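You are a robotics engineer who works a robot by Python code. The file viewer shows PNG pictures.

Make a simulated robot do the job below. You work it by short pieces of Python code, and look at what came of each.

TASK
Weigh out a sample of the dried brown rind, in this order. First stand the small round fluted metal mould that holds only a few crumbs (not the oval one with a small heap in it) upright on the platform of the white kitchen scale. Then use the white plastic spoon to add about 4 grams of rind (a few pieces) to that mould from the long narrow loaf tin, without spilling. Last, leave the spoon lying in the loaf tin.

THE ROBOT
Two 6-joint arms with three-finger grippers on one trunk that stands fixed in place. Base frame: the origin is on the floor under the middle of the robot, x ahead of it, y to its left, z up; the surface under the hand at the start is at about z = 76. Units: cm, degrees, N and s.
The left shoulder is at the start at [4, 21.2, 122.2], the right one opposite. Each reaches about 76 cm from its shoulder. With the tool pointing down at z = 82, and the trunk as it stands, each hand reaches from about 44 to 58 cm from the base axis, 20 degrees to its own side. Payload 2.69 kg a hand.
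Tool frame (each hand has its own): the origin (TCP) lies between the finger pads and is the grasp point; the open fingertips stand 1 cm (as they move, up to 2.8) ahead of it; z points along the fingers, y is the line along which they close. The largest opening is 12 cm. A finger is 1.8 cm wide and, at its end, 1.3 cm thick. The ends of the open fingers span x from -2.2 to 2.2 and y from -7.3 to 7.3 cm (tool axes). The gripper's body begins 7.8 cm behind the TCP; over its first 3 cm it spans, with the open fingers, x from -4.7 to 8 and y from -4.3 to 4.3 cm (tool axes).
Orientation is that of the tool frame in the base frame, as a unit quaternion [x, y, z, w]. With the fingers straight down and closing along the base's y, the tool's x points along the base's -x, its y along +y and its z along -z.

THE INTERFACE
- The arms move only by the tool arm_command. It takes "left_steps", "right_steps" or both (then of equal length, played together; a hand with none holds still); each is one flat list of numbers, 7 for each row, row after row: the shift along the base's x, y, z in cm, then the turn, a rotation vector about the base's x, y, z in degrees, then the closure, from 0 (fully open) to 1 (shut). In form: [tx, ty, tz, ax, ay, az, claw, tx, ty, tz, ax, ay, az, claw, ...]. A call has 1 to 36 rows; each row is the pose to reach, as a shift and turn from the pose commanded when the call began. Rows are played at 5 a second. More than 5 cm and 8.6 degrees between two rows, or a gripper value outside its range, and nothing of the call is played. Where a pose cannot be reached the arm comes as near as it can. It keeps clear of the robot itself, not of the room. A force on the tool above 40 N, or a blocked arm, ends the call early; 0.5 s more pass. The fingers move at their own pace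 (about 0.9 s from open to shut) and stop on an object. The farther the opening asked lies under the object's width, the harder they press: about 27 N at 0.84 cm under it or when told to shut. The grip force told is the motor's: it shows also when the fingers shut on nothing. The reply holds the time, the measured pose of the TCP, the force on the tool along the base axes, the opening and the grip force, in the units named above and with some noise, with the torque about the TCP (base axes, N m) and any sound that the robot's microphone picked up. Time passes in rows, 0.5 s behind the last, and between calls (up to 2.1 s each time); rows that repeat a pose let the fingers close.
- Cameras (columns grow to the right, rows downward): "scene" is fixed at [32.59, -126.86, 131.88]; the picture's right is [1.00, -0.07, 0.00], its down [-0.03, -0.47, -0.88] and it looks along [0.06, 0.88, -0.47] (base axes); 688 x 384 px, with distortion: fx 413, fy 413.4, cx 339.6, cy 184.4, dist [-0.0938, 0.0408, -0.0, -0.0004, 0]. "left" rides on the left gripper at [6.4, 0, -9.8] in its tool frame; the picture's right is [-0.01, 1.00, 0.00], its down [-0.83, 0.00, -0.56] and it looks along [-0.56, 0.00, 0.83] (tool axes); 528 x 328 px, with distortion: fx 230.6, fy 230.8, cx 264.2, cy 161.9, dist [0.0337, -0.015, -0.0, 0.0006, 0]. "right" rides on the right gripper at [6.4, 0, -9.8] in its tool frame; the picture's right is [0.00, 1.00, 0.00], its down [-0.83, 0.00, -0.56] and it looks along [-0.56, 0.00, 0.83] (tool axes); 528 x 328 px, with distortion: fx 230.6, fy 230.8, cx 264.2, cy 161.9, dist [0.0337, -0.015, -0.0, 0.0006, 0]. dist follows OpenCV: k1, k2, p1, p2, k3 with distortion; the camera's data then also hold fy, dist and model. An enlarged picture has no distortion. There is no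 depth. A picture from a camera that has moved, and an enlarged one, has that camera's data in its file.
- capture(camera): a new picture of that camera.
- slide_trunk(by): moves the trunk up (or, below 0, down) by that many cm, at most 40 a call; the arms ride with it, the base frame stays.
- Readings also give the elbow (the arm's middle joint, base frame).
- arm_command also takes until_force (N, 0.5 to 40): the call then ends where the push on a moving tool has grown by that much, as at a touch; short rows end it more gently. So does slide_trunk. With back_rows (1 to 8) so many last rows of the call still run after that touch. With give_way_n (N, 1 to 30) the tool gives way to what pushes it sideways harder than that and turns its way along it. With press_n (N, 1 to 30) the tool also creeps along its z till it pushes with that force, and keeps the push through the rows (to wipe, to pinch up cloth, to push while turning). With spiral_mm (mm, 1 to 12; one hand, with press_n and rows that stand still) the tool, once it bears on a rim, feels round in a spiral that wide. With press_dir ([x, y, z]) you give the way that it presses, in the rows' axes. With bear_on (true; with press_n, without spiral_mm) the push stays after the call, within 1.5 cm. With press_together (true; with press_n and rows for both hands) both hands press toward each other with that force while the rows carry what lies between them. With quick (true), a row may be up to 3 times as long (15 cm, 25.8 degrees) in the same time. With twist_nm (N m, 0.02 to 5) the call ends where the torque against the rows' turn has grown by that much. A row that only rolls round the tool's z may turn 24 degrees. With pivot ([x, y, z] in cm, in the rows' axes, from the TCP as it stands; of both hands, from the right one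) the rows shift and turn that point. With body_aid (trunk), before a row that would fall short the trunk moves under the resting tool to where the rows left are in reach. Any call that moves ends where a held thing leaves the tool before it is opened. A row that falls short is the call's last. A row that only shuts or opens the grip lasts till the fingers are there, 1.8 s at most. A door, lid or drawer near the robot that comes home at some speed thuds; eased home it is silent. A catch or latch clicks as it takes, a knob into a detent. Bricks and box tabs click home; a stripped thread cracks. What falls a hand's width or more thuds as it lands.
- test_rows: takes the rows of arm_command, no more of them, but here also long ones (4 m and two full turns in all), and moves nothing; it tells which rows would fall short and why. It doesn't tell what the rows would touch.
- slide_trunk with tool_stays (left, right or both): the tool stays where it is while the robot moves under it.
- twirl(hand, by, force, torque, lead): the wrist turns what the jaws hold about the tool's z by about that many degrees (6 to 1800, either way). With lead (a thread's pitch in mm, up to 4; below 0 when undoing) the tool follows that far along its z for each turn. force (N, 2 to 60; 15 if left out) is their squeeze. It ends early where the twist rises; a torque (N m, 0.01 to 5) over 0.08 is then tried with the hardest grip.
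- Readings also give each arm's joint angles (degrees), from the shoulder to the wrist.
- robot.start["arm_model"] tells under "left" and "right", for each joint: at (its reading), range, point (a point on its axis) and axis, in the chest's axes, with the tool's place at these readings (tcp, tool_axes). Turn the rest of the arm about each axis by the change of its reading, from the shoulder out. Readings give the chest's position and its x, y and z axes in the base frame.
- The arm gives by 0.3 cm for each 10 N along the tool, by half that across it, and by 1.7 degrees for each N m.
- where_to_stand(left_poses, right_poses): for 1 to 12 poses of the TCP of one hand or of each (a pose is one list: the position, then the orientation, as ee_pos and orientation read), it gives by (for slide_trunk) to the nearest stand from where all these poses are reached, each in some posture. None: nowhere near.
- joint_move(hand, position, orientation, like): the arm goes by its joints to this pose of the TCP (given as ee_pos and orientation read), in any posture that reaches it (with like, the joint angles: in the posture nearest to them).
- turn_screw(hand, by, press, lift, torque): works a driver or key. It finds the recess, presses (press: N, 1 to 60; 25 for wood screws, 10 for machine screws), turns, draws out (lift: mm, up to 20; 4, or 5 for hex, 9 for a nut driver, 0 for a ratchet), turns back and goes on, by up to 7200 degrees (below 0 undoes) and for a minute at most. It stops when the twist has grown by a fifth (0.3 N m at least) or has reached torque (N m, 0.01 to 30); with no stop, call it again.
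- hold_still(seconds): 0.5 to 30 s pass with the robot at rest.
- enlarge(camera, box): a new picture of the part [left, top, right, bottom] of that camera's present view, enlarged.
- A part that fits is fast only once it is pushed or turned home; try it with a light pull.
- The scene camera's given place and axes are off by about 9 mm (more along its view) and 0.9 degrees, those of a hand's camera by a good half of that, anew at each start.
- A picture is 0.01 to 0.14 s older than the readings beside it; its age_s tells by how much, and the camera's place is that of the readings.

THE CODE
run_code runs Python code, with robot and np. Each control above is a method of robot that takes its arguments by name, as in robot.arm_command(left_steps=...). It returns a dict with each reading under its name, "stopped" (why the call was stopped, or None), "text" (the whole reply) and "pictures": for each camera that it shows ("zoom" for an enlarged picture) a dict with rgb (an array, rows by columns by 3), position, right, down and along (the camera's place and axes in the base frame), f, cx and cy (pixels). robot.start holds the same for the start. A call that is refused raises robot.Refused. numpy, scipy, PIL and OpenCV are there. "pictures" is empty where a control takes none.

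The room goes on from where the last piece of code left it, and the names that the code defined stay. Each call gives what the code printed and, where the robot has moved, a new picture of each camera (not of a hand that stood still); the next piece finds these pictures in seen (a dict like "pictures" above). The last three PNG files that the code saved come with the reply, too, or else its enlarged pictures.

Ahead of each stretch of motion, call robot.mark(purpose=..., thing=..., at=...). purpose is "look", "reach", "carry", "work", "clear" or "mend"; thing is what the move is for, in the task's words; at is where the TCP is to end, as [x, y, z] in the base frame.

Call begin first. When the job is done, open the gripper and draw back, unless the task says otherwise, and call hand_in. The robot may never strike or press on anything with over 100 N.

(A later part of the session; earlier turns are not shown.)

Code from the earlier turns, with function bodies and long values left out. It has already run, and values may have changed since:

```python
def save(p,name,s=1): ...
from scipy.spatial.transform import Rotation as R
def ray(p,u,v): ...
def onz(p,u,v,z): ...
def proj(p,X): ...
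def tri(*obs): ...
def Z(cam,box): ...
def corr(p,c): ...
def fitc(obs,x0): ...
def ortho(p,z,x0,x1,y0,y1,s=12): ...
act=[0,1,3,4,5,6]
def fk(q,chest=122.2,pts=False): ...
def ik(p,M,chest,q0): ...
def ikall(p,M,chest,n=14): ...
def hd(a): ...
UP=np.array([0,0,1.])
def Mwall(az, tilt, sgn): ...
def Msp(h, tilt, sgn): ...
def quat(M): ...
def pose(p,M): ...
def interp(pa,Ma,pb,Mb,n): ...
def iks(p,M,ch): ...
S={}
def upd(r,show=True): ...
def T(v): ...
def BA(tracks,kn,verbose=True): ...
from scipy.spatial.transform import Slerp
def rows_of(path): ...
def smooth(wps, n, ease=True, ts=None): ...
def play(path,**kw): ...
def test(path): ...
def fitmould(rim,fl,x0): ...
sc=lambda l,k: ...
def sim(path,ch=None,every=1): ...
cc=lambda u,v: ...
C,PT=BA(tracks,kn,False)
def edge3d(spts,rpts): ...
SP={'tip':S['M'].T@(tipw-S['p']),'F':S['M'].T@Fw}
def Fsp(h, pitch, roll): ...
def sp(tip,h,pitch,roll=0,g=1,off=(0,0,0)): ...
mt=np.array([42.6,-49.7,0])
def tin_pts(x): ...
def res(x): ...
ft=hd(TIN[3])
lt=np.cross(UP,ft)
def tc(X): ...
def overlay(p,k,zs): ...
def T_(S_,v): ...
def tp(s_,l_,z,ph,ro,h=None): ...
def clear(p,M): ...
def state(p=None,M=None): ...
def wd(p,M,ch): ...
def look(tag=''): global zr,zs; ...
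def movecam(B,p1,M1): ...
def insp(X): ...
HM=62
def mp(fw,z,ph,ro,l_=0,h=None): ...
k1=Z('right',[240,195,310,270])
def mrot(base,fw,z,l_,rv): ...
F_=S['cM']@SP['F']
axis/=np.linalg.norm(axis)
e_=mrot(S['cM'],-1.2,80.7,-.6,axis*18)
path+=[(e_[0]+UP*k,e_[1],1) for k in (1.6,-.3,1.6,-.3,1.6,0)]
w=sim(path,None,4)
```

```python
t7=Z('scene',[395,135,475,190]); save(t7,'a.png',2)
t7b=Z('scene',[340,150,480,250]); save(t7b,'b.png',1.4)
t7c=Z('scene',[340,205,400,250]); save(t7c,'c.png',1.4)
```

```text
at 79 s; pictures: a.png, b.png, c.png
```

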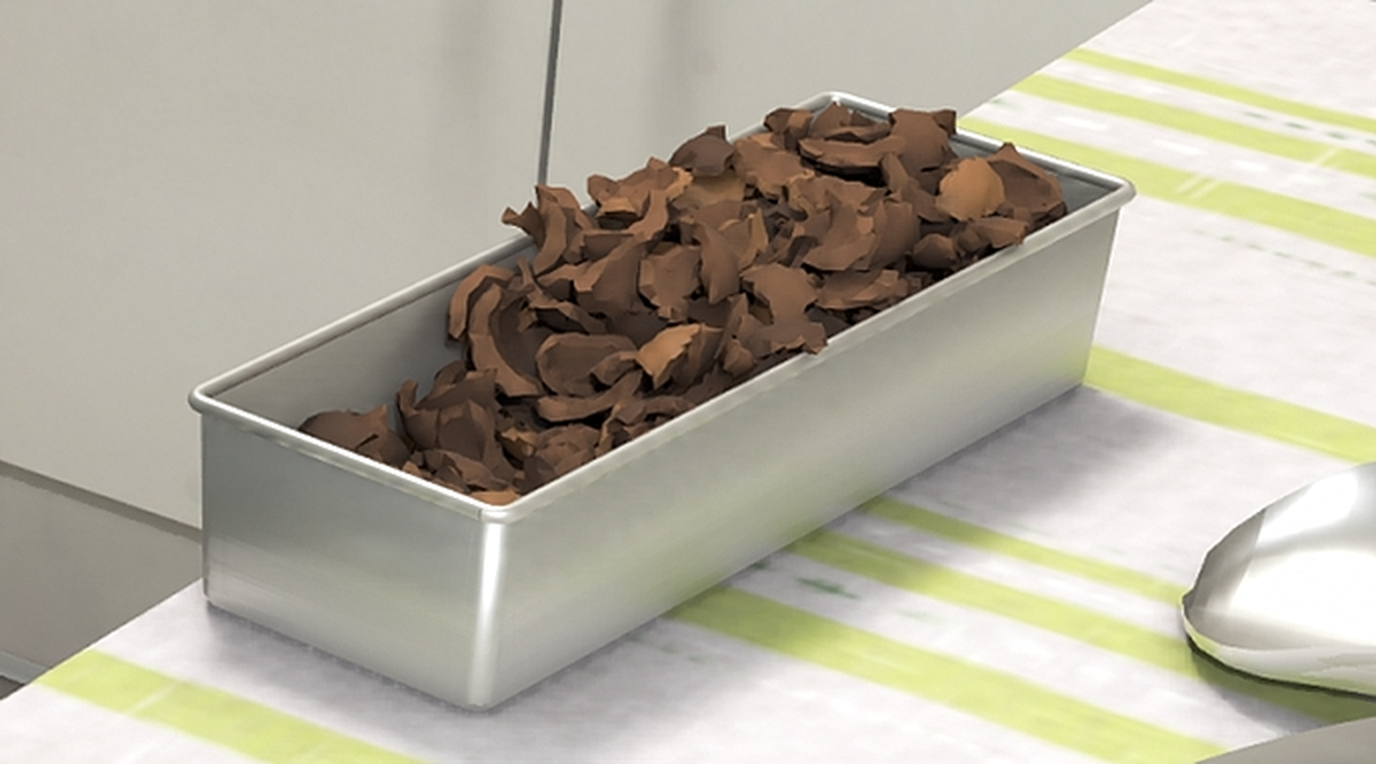

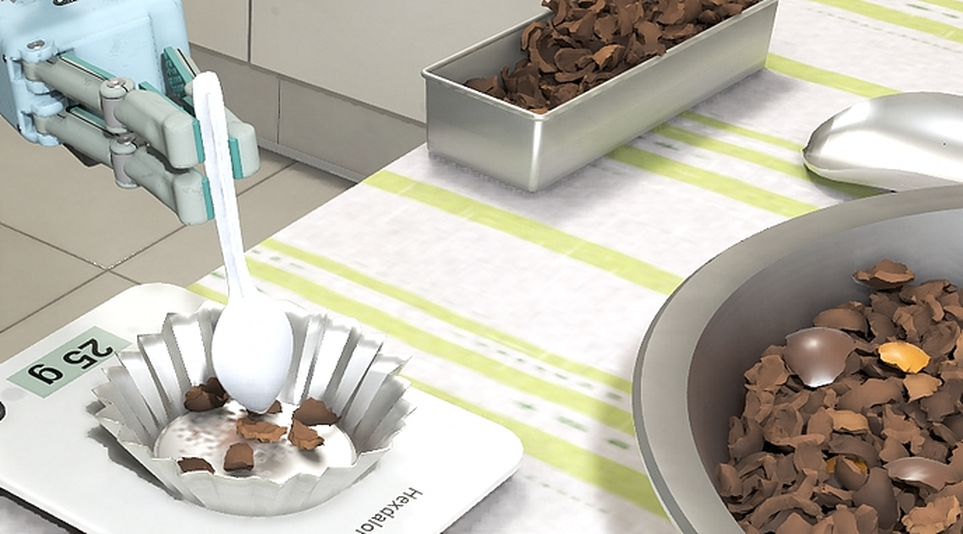

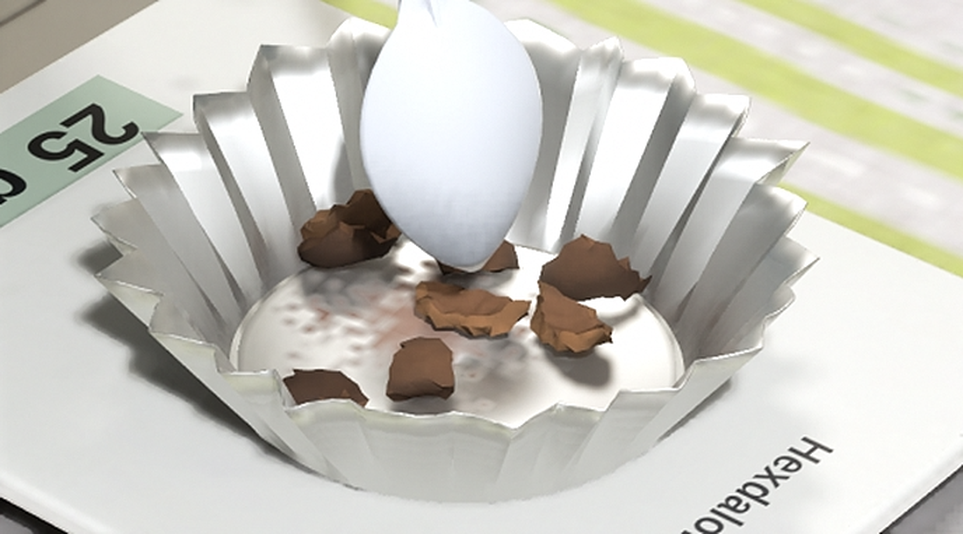

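```python
entry=tp(4.2,0,81.3,31,17,48)
def mix(a,b,t,tipw):
    M=Slerp([0,1],R.from_matrix([a,b]))(t).as_matrix(); return (np.array(tipw,float)-M@SP['tip'],M,1)
tip0=S['cp']+S['cM']@SP['tip']; tip1=entry[0]+entry[1]@SP['tip']
def lerp(t,z): v=tip0+(tip1-tip0)*t; v[2]=z; return v
path=smooth([mix(S['cM'],entry[1],.12,lerp(.06,83.3)),mix(S['cM'],entry[1],.55,lerp(.5,84)),mix(S['cM'],entry[1],.95,lerp(.9,83.2)),entry],28)
w=sim(path,None,4); test(path); print(np.round([clear(p,M) for p,M,g in path[14:]],1))
robot.mark(purpose='reach',thing='rind in the loaf tin',at=path[-1][0].tolist())
if w<.1: r=play(path)
look(); E8=(zr,zs)
c_=Z('scene',[305,190,415,260]); save(c_,'c.png',1.2)
```

```text
0 [ 39.83 -47.69  91.83] [   4.   13.  106.  -72.  -74. -102.] 0.0
4 [ 40.43 -47.39  94.2 ] [  10.   13.  110.  -67.  -80. -109.] 0.0
8 [ 42.56 -45.28  94.67] [  21.    7.  106.  -66.  -90. -112.] 0.0
12 [ 46.45 -39.69  94.71] [  37.   -2.   92.  -66. -102. -106.] 0.0
16 [ 49.74 -34.31  94.  ] [  51.   -4.   75.  -56. -114.  -90.] 0.0
20 [ 52.26 -29.64  91.82] [  60.   -5.   57.  -41. -115.  -70.] 0.58
24 [ 53.99 -26.44  89.62] [  64.   -6.   47.  -34. -112.  -60.] 0.0
27 [ 54.41 -25.65  88.9 ] [  65.   -7.   42.  -33. -110.  -57.] 0.0
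right hand would fall short: row 19, 20, 21, 22 (row 19: joint 5 at its end (1 is at the shoulder); short by 1.4 cm and 4.0 degrees; another posture of the arm reaches the last pose; with body_aid the robot looks for a place from which the rows are in reach)
[9.  9.  7.9 6.2 4.7 3.5 2.6 2.3 2.  1.8 1.6 1.5 1.5 1.5]
state [-30.14 -12.27  80.67] [-37.    77.28 147.05]
at 79 s; pictures: scene, a.png, b.png, c.png
```

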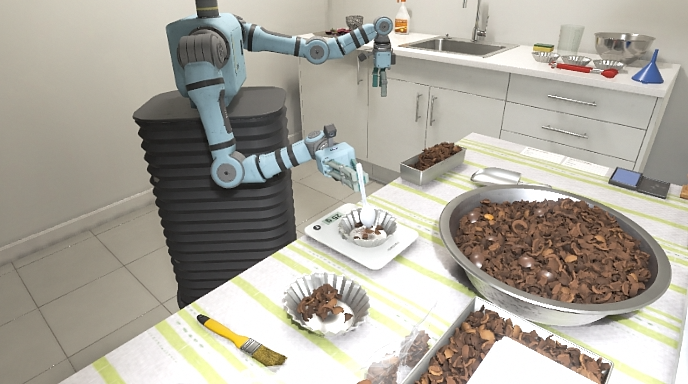

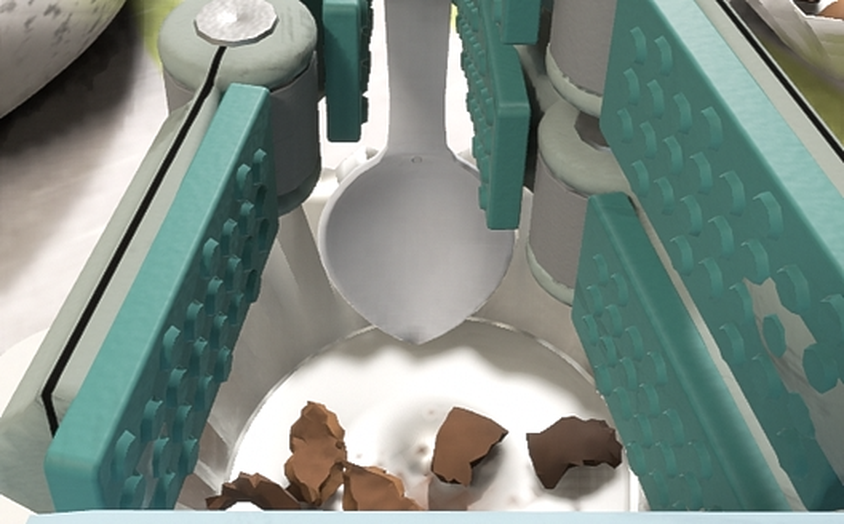

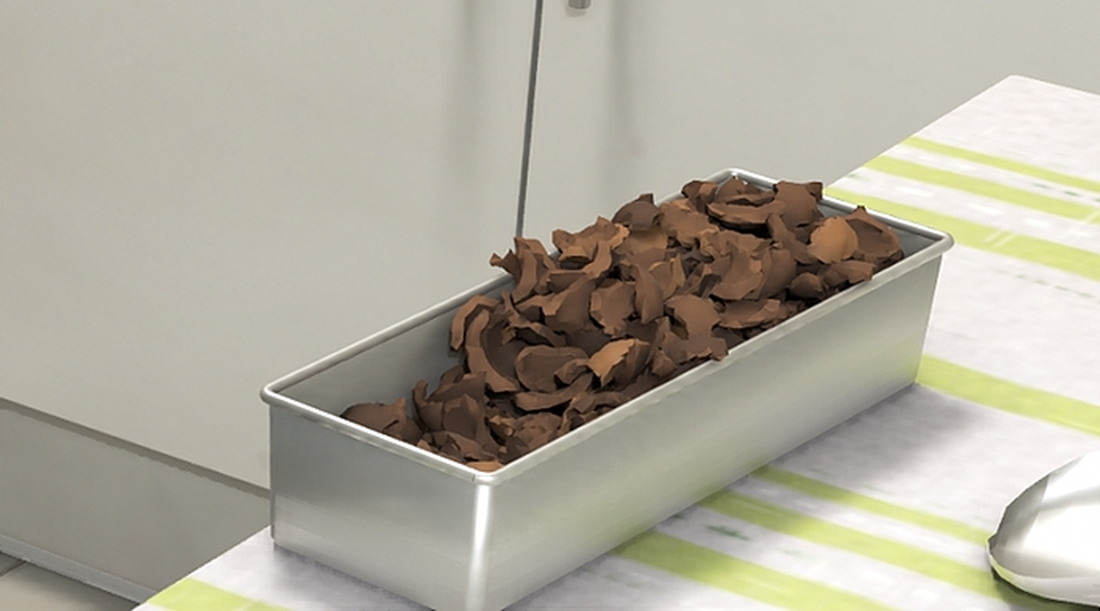

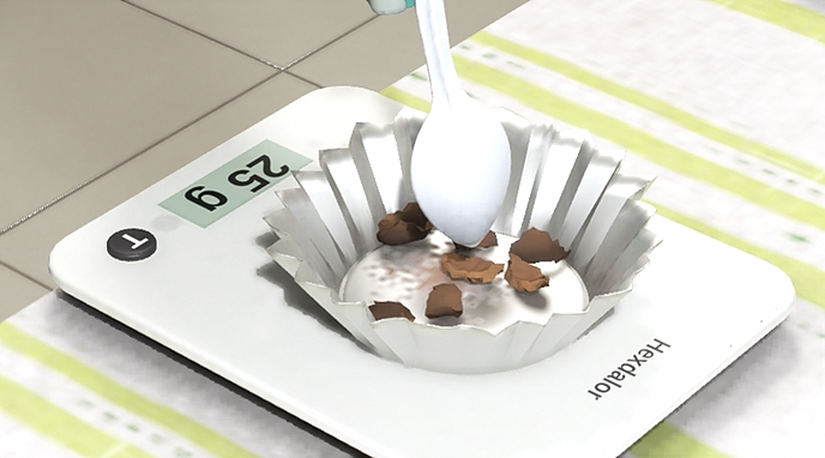

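```python
path=smooth([mix(S['cM'],entry[1],.12,lerp(.06,83.3)),sp(lerp(.5,83.5),66,55,42),sp(lerp(.9,82.8),54,33,23),entry],28)
w=sim(path,None,3); test(path); print(np.round([clear(p,M) for p,M,g in path[14:]],1))
robot.mark(purpose='reach',thing='rind in the loaf tin',at=path[-1][0].tolist())
if w<.1:
    r=play(path)
    look(); E8=(zr,zs)
    c_=Z('scene',[305,190,415,260]); save(c_,'c.png',1.2)
```

```text
0 [ 39.83 -47.68  91.84] [   4.   13.  106.  -72.  -74. -102.] 0.0
3 [ 40.2  -47.51  93.55] [   8.   13.  108.  -69.  -78. -107.] 0.0
6 [ 41.39 -46.73  94.61] [  14.   11.  110.  -63.  -84. -112.] 0.0
9 [ 44.35 -44.14  94.39] [  22.    9.  111.  -54.  -91. -116.] 0.0
12 [ 47.94 -40.15  93.93] [  30.    5.  107.  -45.  -98. -115.] 0.0
15 [ 50.34 -36.06  93.06] [  39.    0.   98.  -43. -104. -106.] 0.0
18 [ 52.16 -31.94  91.7 ] [  48.   -4.   81.  -42. -111.  -89.] 0.0
21 [ 53.46 -28.6   90.41] [  56.   -6.   64.  -38. -112.  -73.] 0.0
24 [ 54.18 -26.41  89.31] [  62.   -7.   49.  -34. -111.  -62.] 0.0
27 [ 54.41 -25.65  88.9 ] [  65.   -7.   42.  -33. -110.  -57.] 0.0
every row is in reach
[9.  8.1 6.3 4.7 3.4 2.4 1.9 1.7 1.6 1.5 1.5 1.5 1.5 1.5]
t 84.8 stop None p [ 54.52 -25.57  89.03] z [-0.02 -0.47 -0.88] F [-1.0, -0.1, 0.9] T [0.08, 0.0, 0.0] open 1.17 gf 26.7 q [  65.    -7.     0.    42.9  -32.5 -109.8  -57.1] ch 113.44
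["right joints allow a turn about the tool's z of: [230.0, -110.0]"]
state [ 4.37 -0.02 81.47] [47.98 30.76 17.2 ]
at 85 s; pictures: scene, right, a.png, b.png, c.png
```

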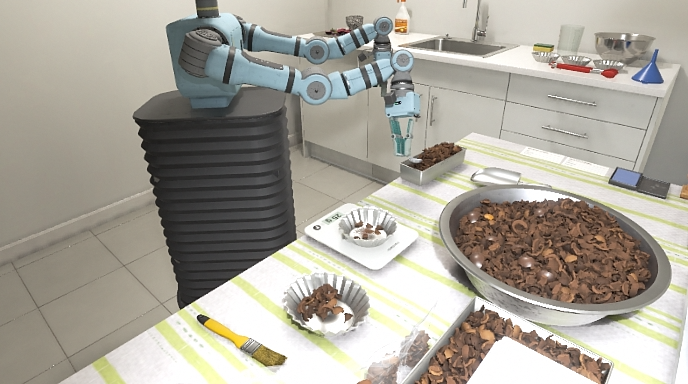

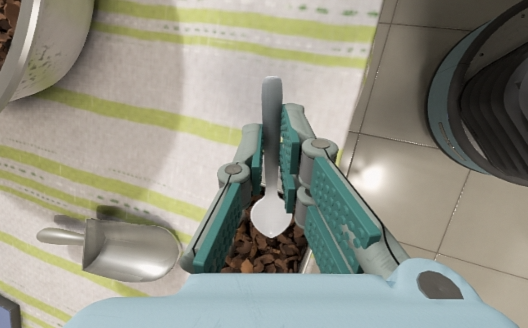

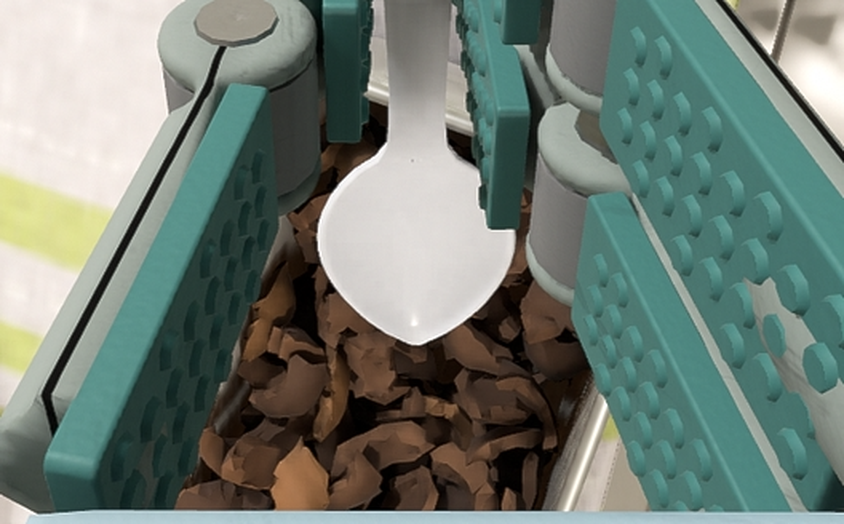

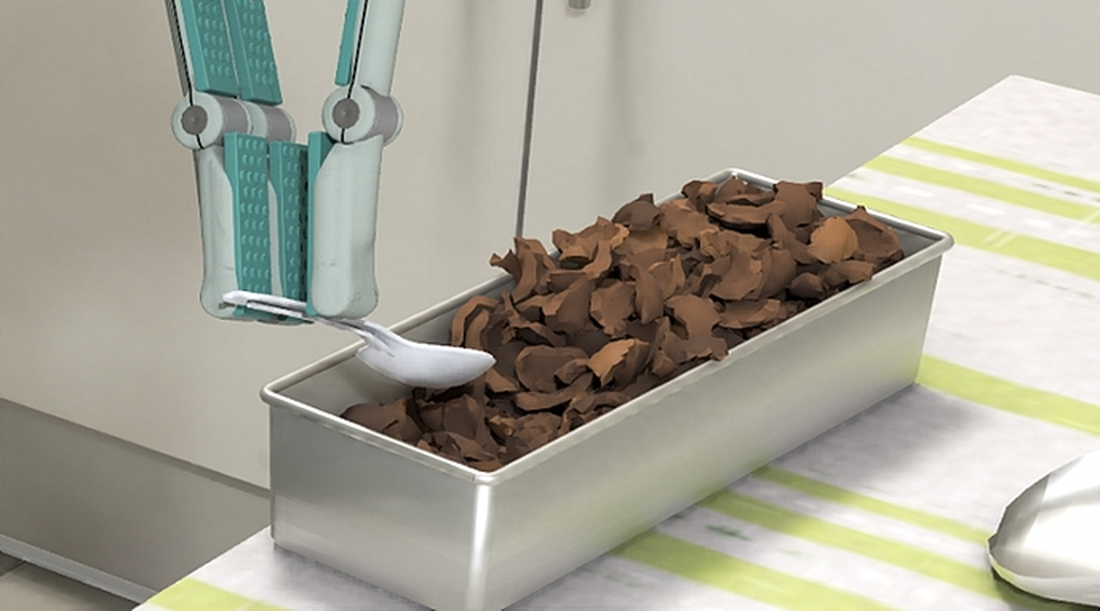

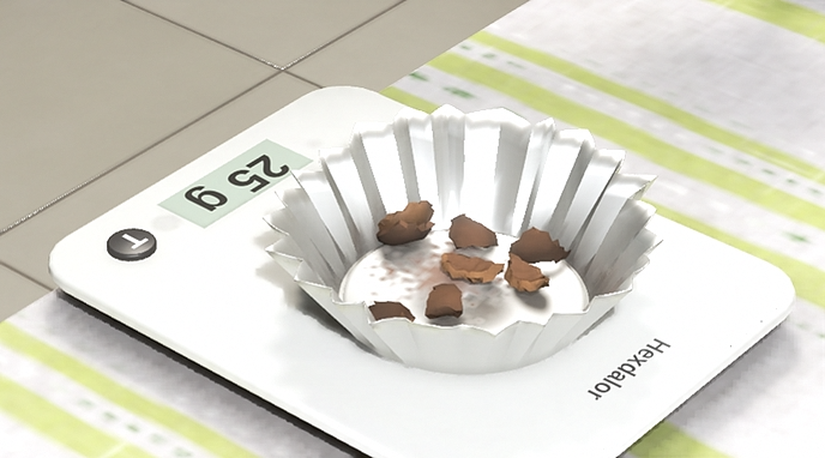

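```python
Bn=corr(zr,C['r']); An=corr(zs,C['s'])
for n,a_,b_ in (('curved',(552,400),(380,440)),('round',(548,368),(365,480)),('orange',(615,358),(301,478)),('bigcurved',(485,355),(480,465)),('stand',(460,400),(495,400)),('stand2',(455,410),(475,345)),('low',(505,440),(370,360)),('low2',(545,435),(295,390)),('small orange',(505,420),(440,405)),('near left',(375,418),(555,330))):
    X,e=tri((An,a_[0]/1.6,a_[1]/1.6),(Bn,b_[0]/1.6,b_[1]/1.6)); print(n,tc(X),round(e[0],2))
for u,v in ((700,345),(520,262),(590,240)): print(tc(onz(An,u/1.6,v/1.6,81.2)))
for h in (48,54):
  for s_,z,ph in ((5.5,78.6,33),(7,77.9,31),(8.5,77.9,28),(9.3,78.3,24),(9.6,79.2,17)):
    ro=next(r_ for r_ in range(0,60) if wd(*tp(s_,0.2,z,ph,r_,h)[:2],113.4)<53.0)
    print(h,s_,z,ph,'roll',ro,'clear',round(clear(*tp(s_,0.2,z,ph,ro,h)[:2]),2))
```

```text
curved [ 8.26 -0.32 79.08] 0.05
round [ 8.38 -0.17 80.14] 0.14
orange [ 9.03 -1.68 80.54] 0.19
bigcurved [ 7.42  1.82 80.01] 0.27
stand [ 6.38  1.75 78.97] 0.18
stand2 [ 5.08  0.97 79.35] 0.17
low [ 6.07 -0.78 78.94] 0.43
low2 [ 6.78 -1.95 79.49] 0.76
small orange [ 7.33  0.67 78.39] 0.1
near left [ 3.99  2.66 79.  ] 0.12
[10.6  -3.64 81.2 ]
[11.84  3.62 81.2 ]
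[14.72  3.12 81.2 ]
48 5.5 78.6 33 roll 20 clear 0.36
48 7 77.9 31 roll 22 clear 0.37
48 8.5 77.9 28 roll 23 clear 0.3
48 9.3 78.3 24 roll 20 clear 0.24
48 9.6 79.2 17 roll 12 clear 0.24
54 5.5 78.6 33 roll 18 clear 0.41
54 7 77.9 31 roll 20 clear 0.43
54 8.5 77.9 28 roll 21 clear 0.33
54 9.3 78.3 24 roll 19 clear 0.27
54 9.6 79.2 17 roll 13 clear 0.22
at 85 s; pictures: none, as the robot has not moved
```

```python
path=smooth([tp(4.6,.1,79.5,33,19,48),tp(5.7,.2,78.45,33,21,48),tp(7,.3,77.9,31,22.5,48),tp(8.2,.4,77.9,28.6,22.5,48)],18)
print(np.round([clear(p,M) for p,M,g in path],1)); w=sim(path,None,4); test(path)
robot.mark(purpose='work',thing='rind in the loaf tin',at=path[-1][0].tolist())
if w<.1: r=play(path,until_force=3.5)
look()
```

```text
[ 1.5  1.4  1.2  1.   0.8  0.6  0.4  0.4  0.4  0.4 -1.5  0.3  0.4  0.4
  0.5  0.6  0.6  0.5]
0 [ 54.41 -25.64  88.86] [  65.   -7.   42.  -33. -110.  -57.] 0.0
4 [ 54.59 -25.34  87.96] [  65.   -8.   39.  -34. -107.  -56.] 0.0
8 [ 55.33 -24.44  86.53] [  66.   -9.   32.  -36. -102.  -52.] 0.0
12 [ 56.26 -23.46  85.39] [ 66. -10.  31. -36. -98. -50.] 0.0
16 [ 56.82 -22.92  85.06] [ 66. -10.  30. -34. -96. -49.] 0.0
17 [ 56.84 -22.9   85.05] [ 66. -10.  30. -34. -96. -49.] 0.0
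every row is in reach
t 88.6 stop None p [ 56.84 -22.75  85.08] z [ 0.07 -0.49 -0.87] F [-0.1, 0.0, 0.4] T [-0.01, 0.01, 0.05] open 1.17 gf 27.3 q [ 66.6 -10.3   0.   28.9 -33.9 -95.5 -48.1] ch 113.44
["right joints allow a turn about the tool's z of: [220.0, -120.0]"]
state [ 8.27  0.48 77.9 ] [47.77 28.76 22.33]
at 89 s; pictures: scene, right, a.png, b.png
```

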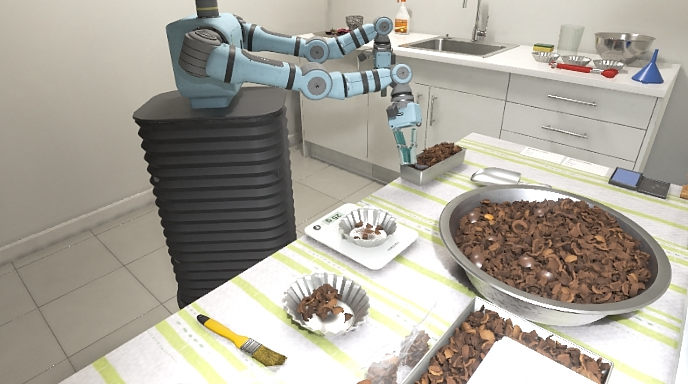

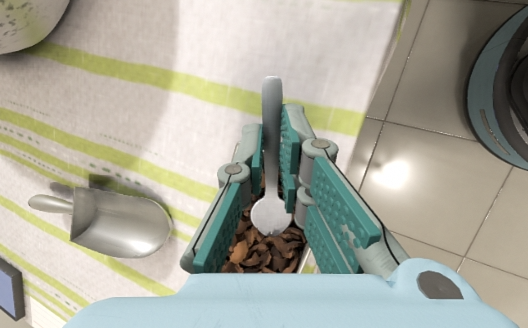

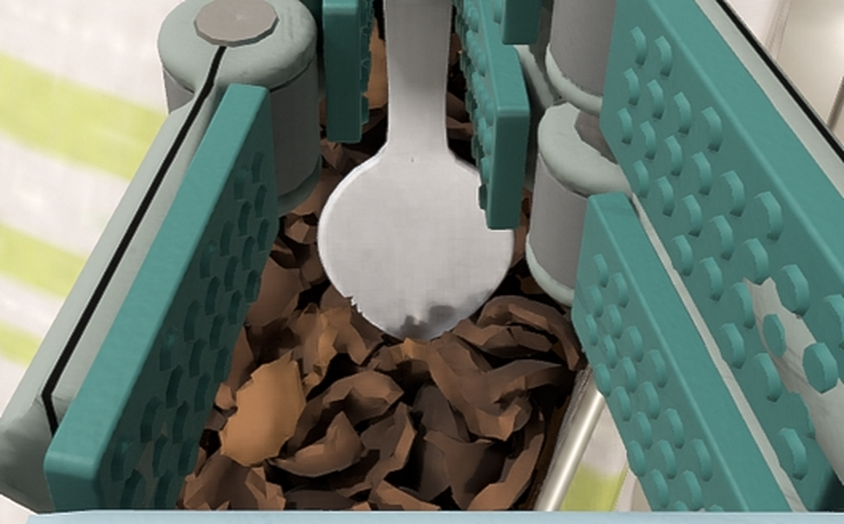

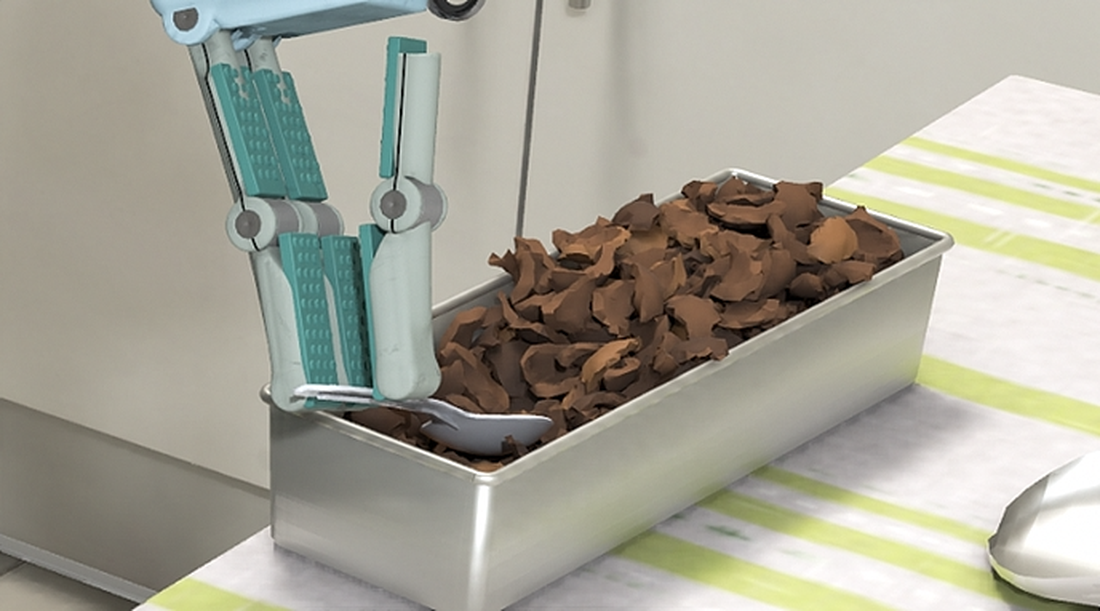

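```python
path=smooth([tp(9.8,.6,78.3,23.5,21,48)],8)
print(np.round([clear(p,M) for p,M,g in path],1)); w=sim(path,None,4); test(path)
robot.mark(purpose='work',thing='rind in the loaf tin',at=path[-1][0].tolist())
if w<.1: r=play(path,until_force=3.5)
look()
```

```text
[0.5 0.4 0.3 0.2 0.3 0.3 0.3 0.3]
0 [ 56.87 -22.87  85.04] [ 66. -10.  30. -34. -95. -48.] 0.0
4 [ 57.35 -22.4   84.75] [ 66. -10.  31. -31. -95. -48.] 0.0
7 [ 57.58 -22.18  84.61] [ 66.  -9.  32. -29. -94. -48.] 0.0
every row is in reach
t 93.9 stop None p [ 57.55 -22.15  84.58] z [ 0.1  -0.42 -0.9 ] F [-0.3, -0.1, 0.0] T [-0.05, -0.01, -0.08] open 1.17 gf 26.3 q [ 65.3  -9.4   0.   32.3 -29.5 -94.6 -47.6] ch 113.44
["right joints allow a turn about the tool's z of: [220.0, -120.0]"]
state [ 9.79  0.62 78.26] [47.89 23.58 20.92]
at 94 s; pictures: scene, right, a.png, b.png
```

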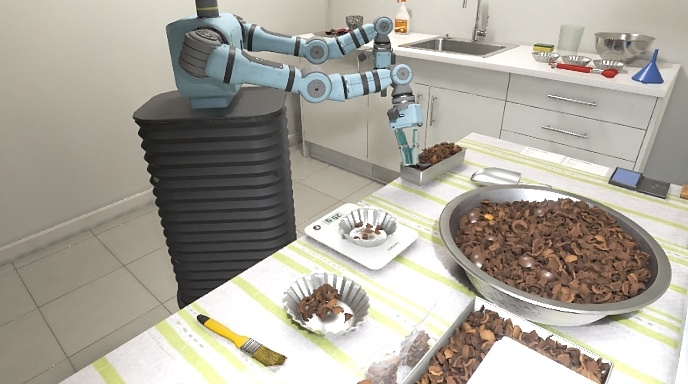

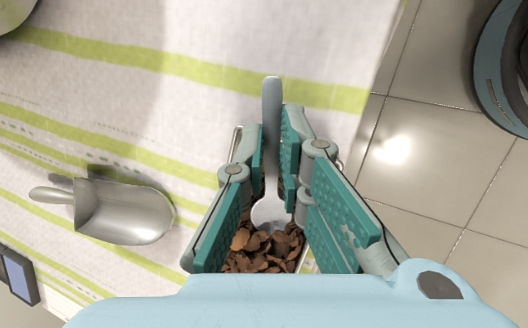

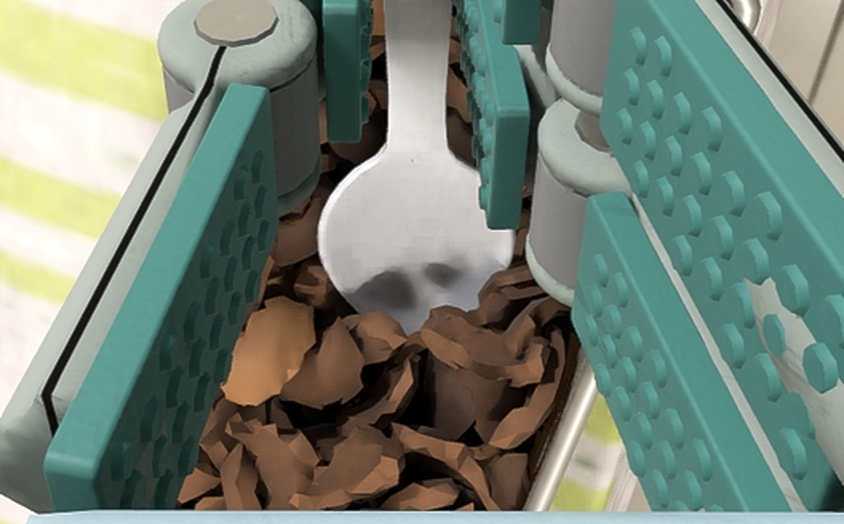

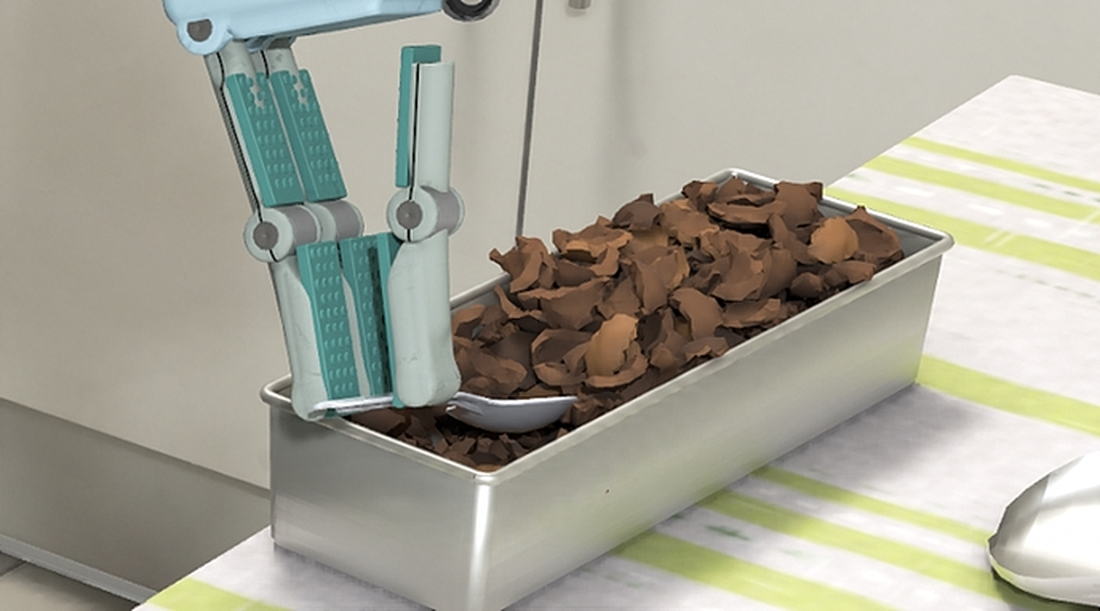

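```python
path=smooth([tp(11,.5,79.0,18,17,47)],9)
path=[(p+lt*k,M,g) for (p,M,g),k in zip(path,(-.25,.25,-.3,.3,-.3,.3,-.25,.15,0))]
print(np.round([clear(p,M) for p,M,g in path],1)); w=sim(path,None,4); test(path)
robot.mark(purpose='work',thing='rind in the loaf tin',at=path[-1][0].tolist())
if w<.1: r=play(path,until_force=3.5)
look()
```

```text
[0.3 0.3 0.3 0.3 0.3 0.3 0.3 0.3 0.3]
0 [ 57.76 -22.36  84.6 ] [ 66.  -9.  30. -29. -93. -47.] 0.0
4 [ 58.11 -22.21  84.47] [ 68.  -8.  28. -25. -92. -46.] 0.0
8 [ 58.16 -21.84  84.37] [ 68.  -7.  29. -22. -92. -45.] 0.0
every row is in reach
t 99.1 stop None p [ 58.14 -21.88  84.41] z [ 0.11 -0.32 -0.94] F [-0.9, 0.2, -0.6] T [-0.02, 0.01, -0.01] open 1.17 gf 27.3 q [ 67.5  -7.2   0.   29.3 -22.1 -92.7 -45.3] ch 113.44
["right joints allow a turn about the tool's z of: [210.0, -120.0]"]
state [10.93  0.49 78.98] [47.1  18.33 17.18]
at 100 s; pictures: scene, right, a.png, b.png
```

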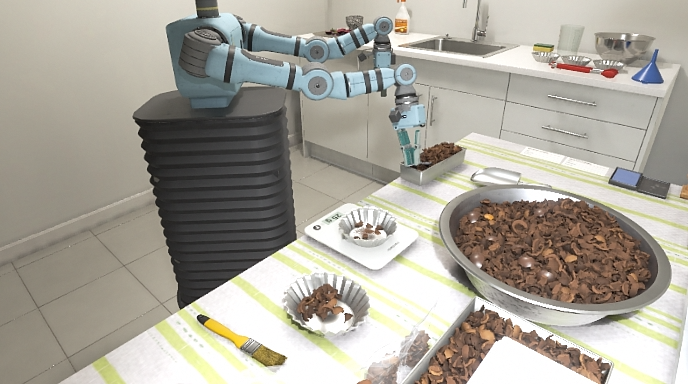

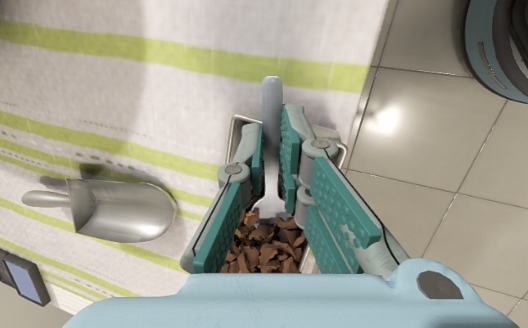

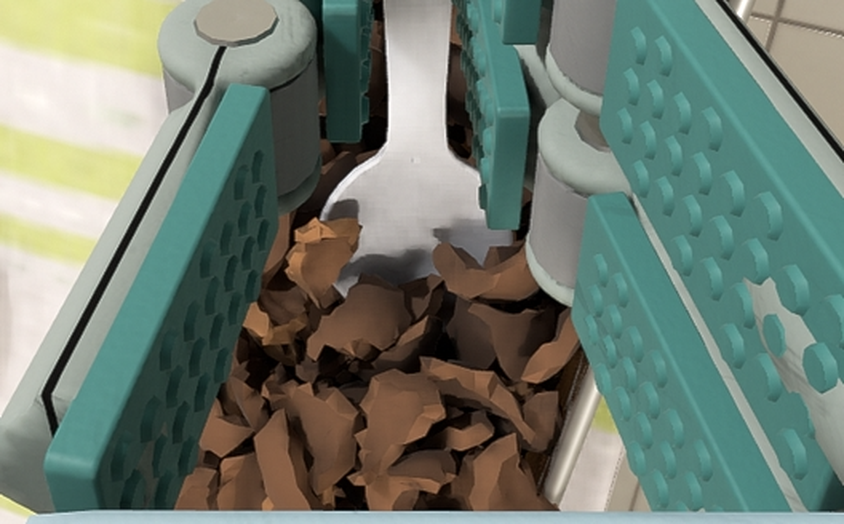

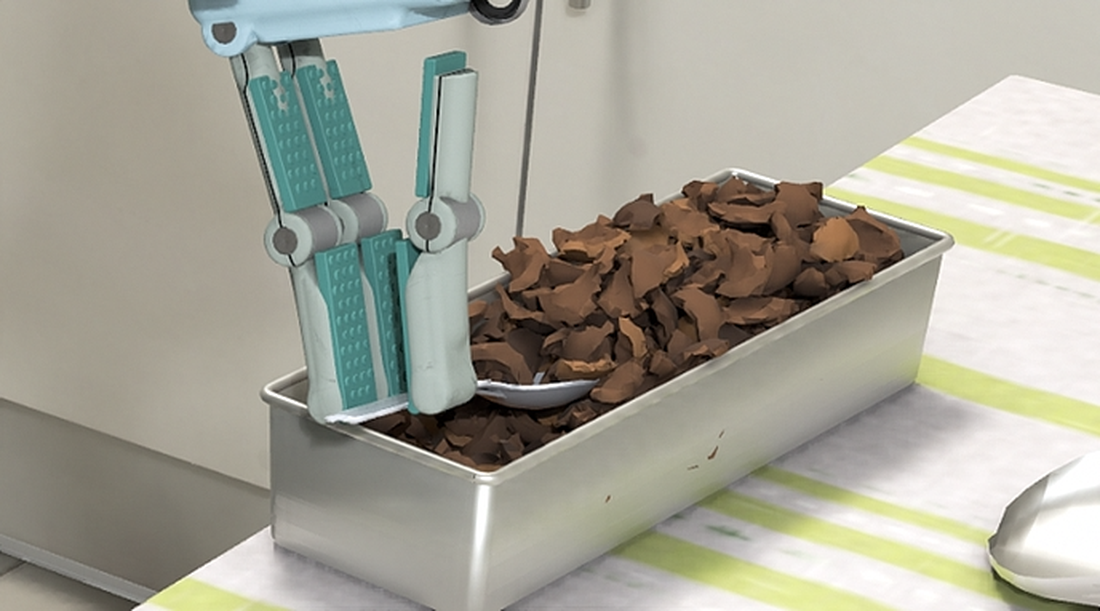

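```python
path=smooth([tp(11,.5,79.8,12.5,8,46),tp(10.8,.4,81,5,2,45),tp(10.2,.3,82,0,0,44)],15)
print(np.round([clear(p,M) for p,M,g in path],1)); w=sim(path,None,4); test(path)
robot.mark(purpose='work',thing='rind in the loaf tin',at=path[-1][0].tolist())
if w<.1: r=play(path,until_force=4)
look()
```

```text
[0.3 0.3 0.3 0.3 0.3 0.3 0.3 0.3 0.3 0.3 0.3 0.4 0.4 0.5 0.5]
0 [ 58.16 -21.85  84.37] [ 68.  -7.  29. -21. -92. -45.] 0.0
4 [ 58.05 -22.06  84.28] [ 75.  -4.  16. -14. -88. -43.] 0.0
8 [ 57.7  -22.57  84.02] [ 70.   0.  27.  -2. -94. -46.] 0.0
12 [ 57.03 -23.19  83.96] [ 63.   4.  42.   7. -99. -46.] 0.0
14 [ 56.88 -23.3   83.96] [  61.    5.   44.    8. -100.  -45.] 0.0
every row is in reach
t 105.5 stop None p [ 57.01 -23.04  83.89] z [ 0.1   0.09 -0.99] F [0.3, 0.0, -0.5] T [0.0, 0.01, -0.02] open 1.17 gf 27.3 q [  62.     4.8    0.    43.4    8.2 -100.2  -45.4] ch 113.4
["right joints allow a turn about the tool's z of: [210.0, -120.0]"]
state [10.46  0.44 81.89] [44.1   0.2  -0.22]
at 106 s; pictures: scene, right, a.png, b.png
```

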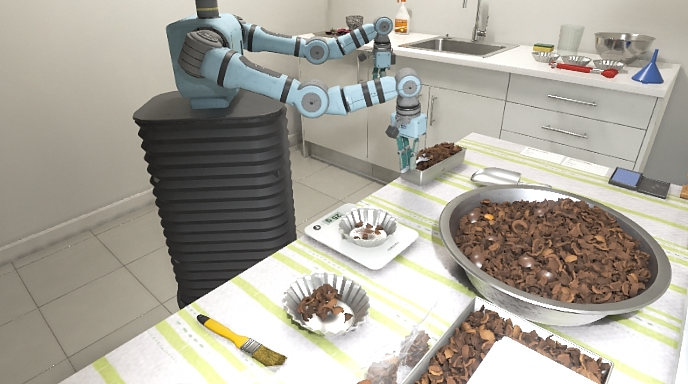

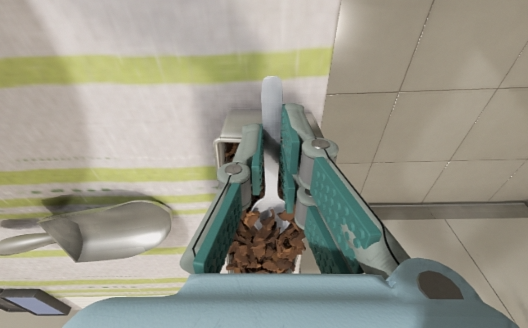

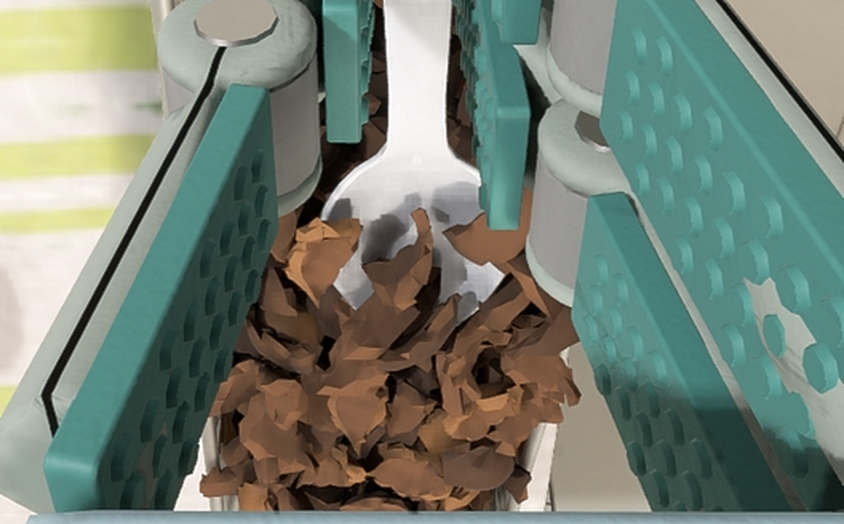

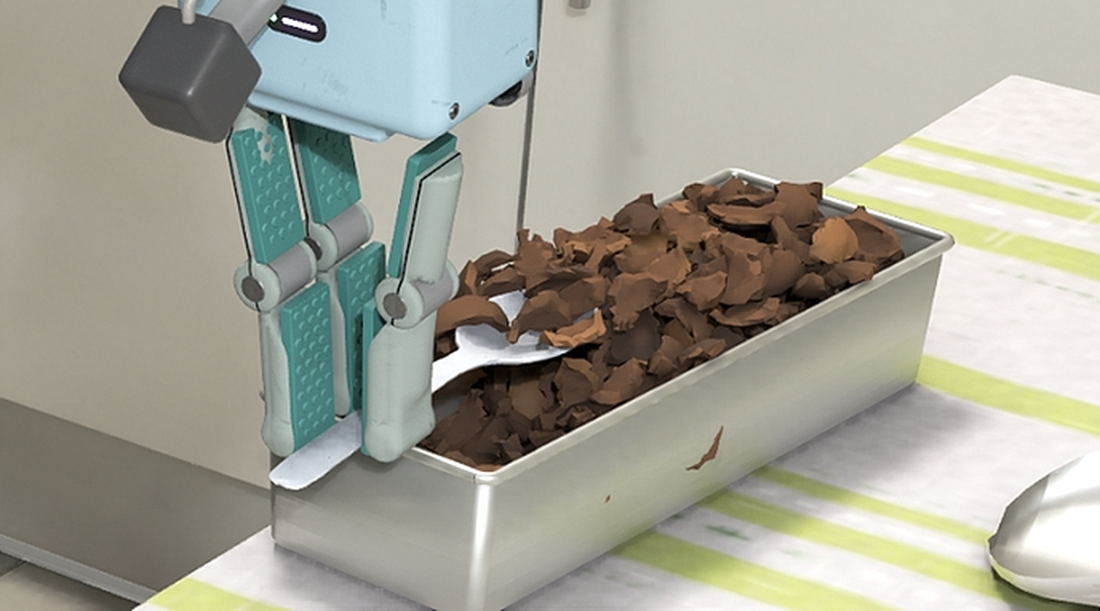

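```python
path=smooth([tp(8.8,-.4,82.2,-1,-2,43),tp(7,-.7,82.6,-3,-3,42)],11)
print(np.round([clear(p,M) for p,M,g in path],1)); w=sim(path,None,4); test(path)
robot.mark(purpose='carry',thing='rind on the white plastic spoon',at=path[-1][0].tolist())
if w<.1: r=play(path,until_force=4)
look(); zs2=Z('scene',[398,142,440,170]); save(zs2,'c.png',1.6)
```

```text
[0.5 0.5 0.5 0.6 0.6 0.6 0.7 0.8 0.8 0.8 0.8]
0 [ 56.86 -23.36  83.96] [  61.    5.   44.    8. -100.  -45.] 0.0
4 [ 56.21 -24.57  83.96] [  60.    7.   46.   12. -102.  -45.] 0.0
8 [ 55.05 -25.79  83.95] [  57.   10.   54.   16. -105.  -44.] 0.0
10 [ 54.81 -25.96  83.95] [  56.   11.   55.   17. -106.  -44.] 0.0
every row is in reach
t 111.0 stop None p [ 54.76 -25.91  84.  ] z [ 0.1   0.16 -0.98] F [-0.6, -0.4, 0.4] T [-0.02, 0.0, -0.01] open 1.17 gf 26.7 q [  56.    10.6    0.    54.8   16.9 -106.   -44.1] ch 113.4
["right joints allow a turn about the tool's z of: [210.0, -120.0]"]
state [ 6.98 -0.56 82.57] [42.26 -2.6  -3.31]
at 111 s; pictures: scene, right, a.png, b.png, c.png
```

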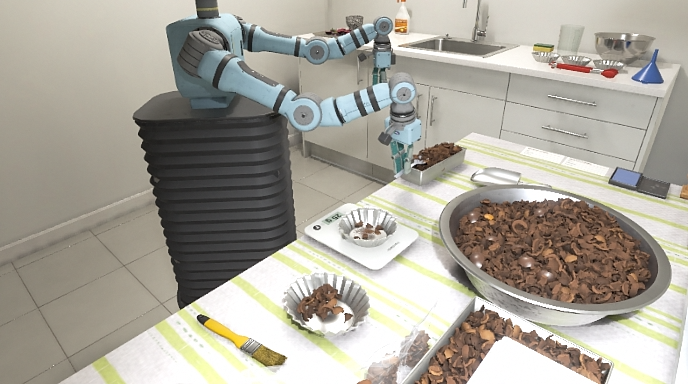

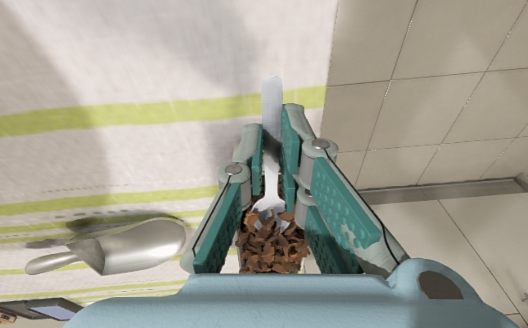

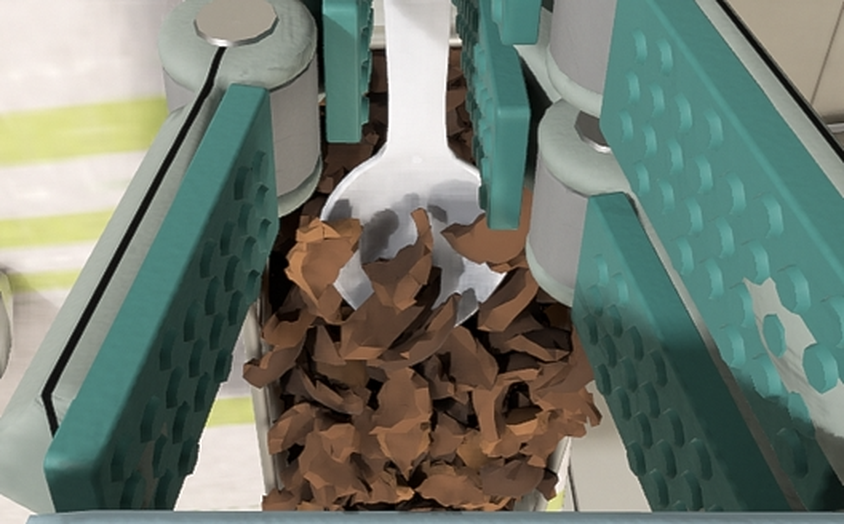

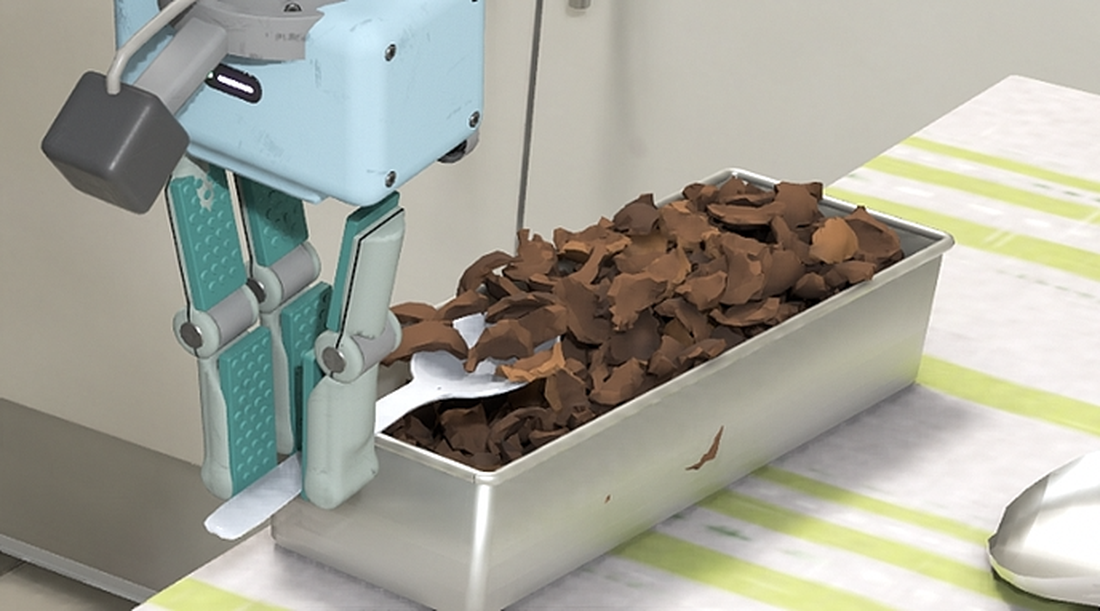

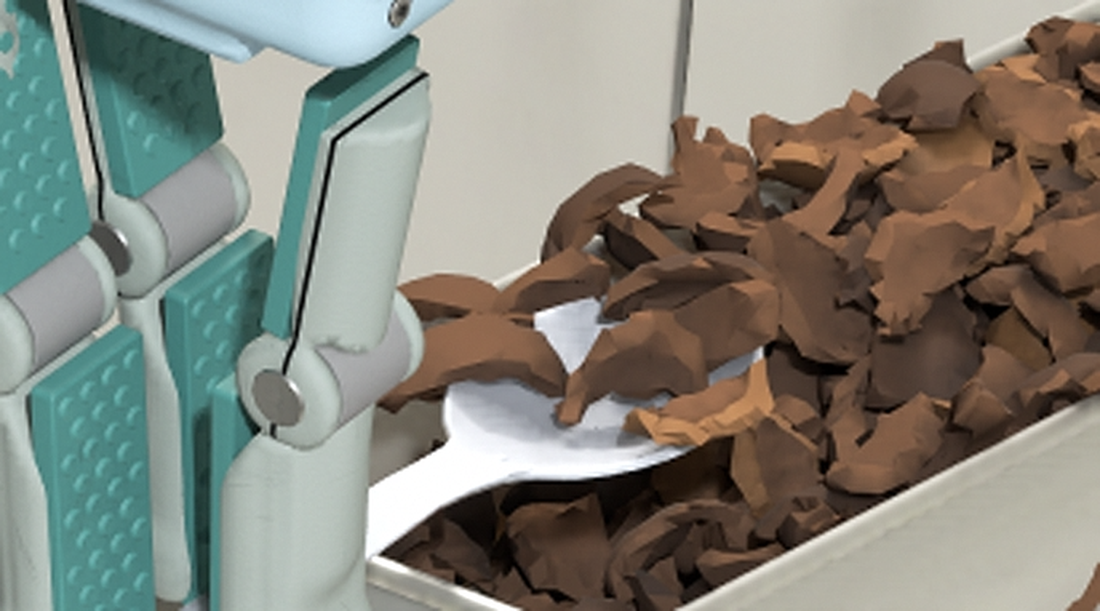

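```python
e_=tp(6.6,-.5,83.3,-4,0,42)
d=ft*.55+lt*.25+UP*.4
path=smooth([e_],4)+[(e_[0]+d*k,e_[1],1) for k in (1,-1,1,-1,0)]
print(np.round([clear(p,M) for p,M,g in path],1))
robot.mark(purpose='work',thing='rind on the white plastic spoon',at=e_[0].tolist())
r=play(path)
k1b=Z('right',[238,195,308,250]); save(k1b,'a.png',2)
k2b=Z('scene',[398,140,440,168]); save(k2b,'b.png',1.6)
```

```text
[0.9 1.1 1.3 1.4 1.8 1.1 1.8 1.1 1.4]
t 113.3 stop None p [ 54.35 -25.9   84.46] z [ 0.15  0.14 -0.98] F [-0.4, 0.2, 0.2] T [-0.03, -0.01, 0.0] open 1.17 gf 26.4 q [  52.2   10.6    0.    63.9   16.4 -108.   -42.5] ch 113.4
["right joints allow a turn about the tool's z of: [210.0, -130.0]"]
at 113 s; pictures: scene, right, a.png, b.png
```

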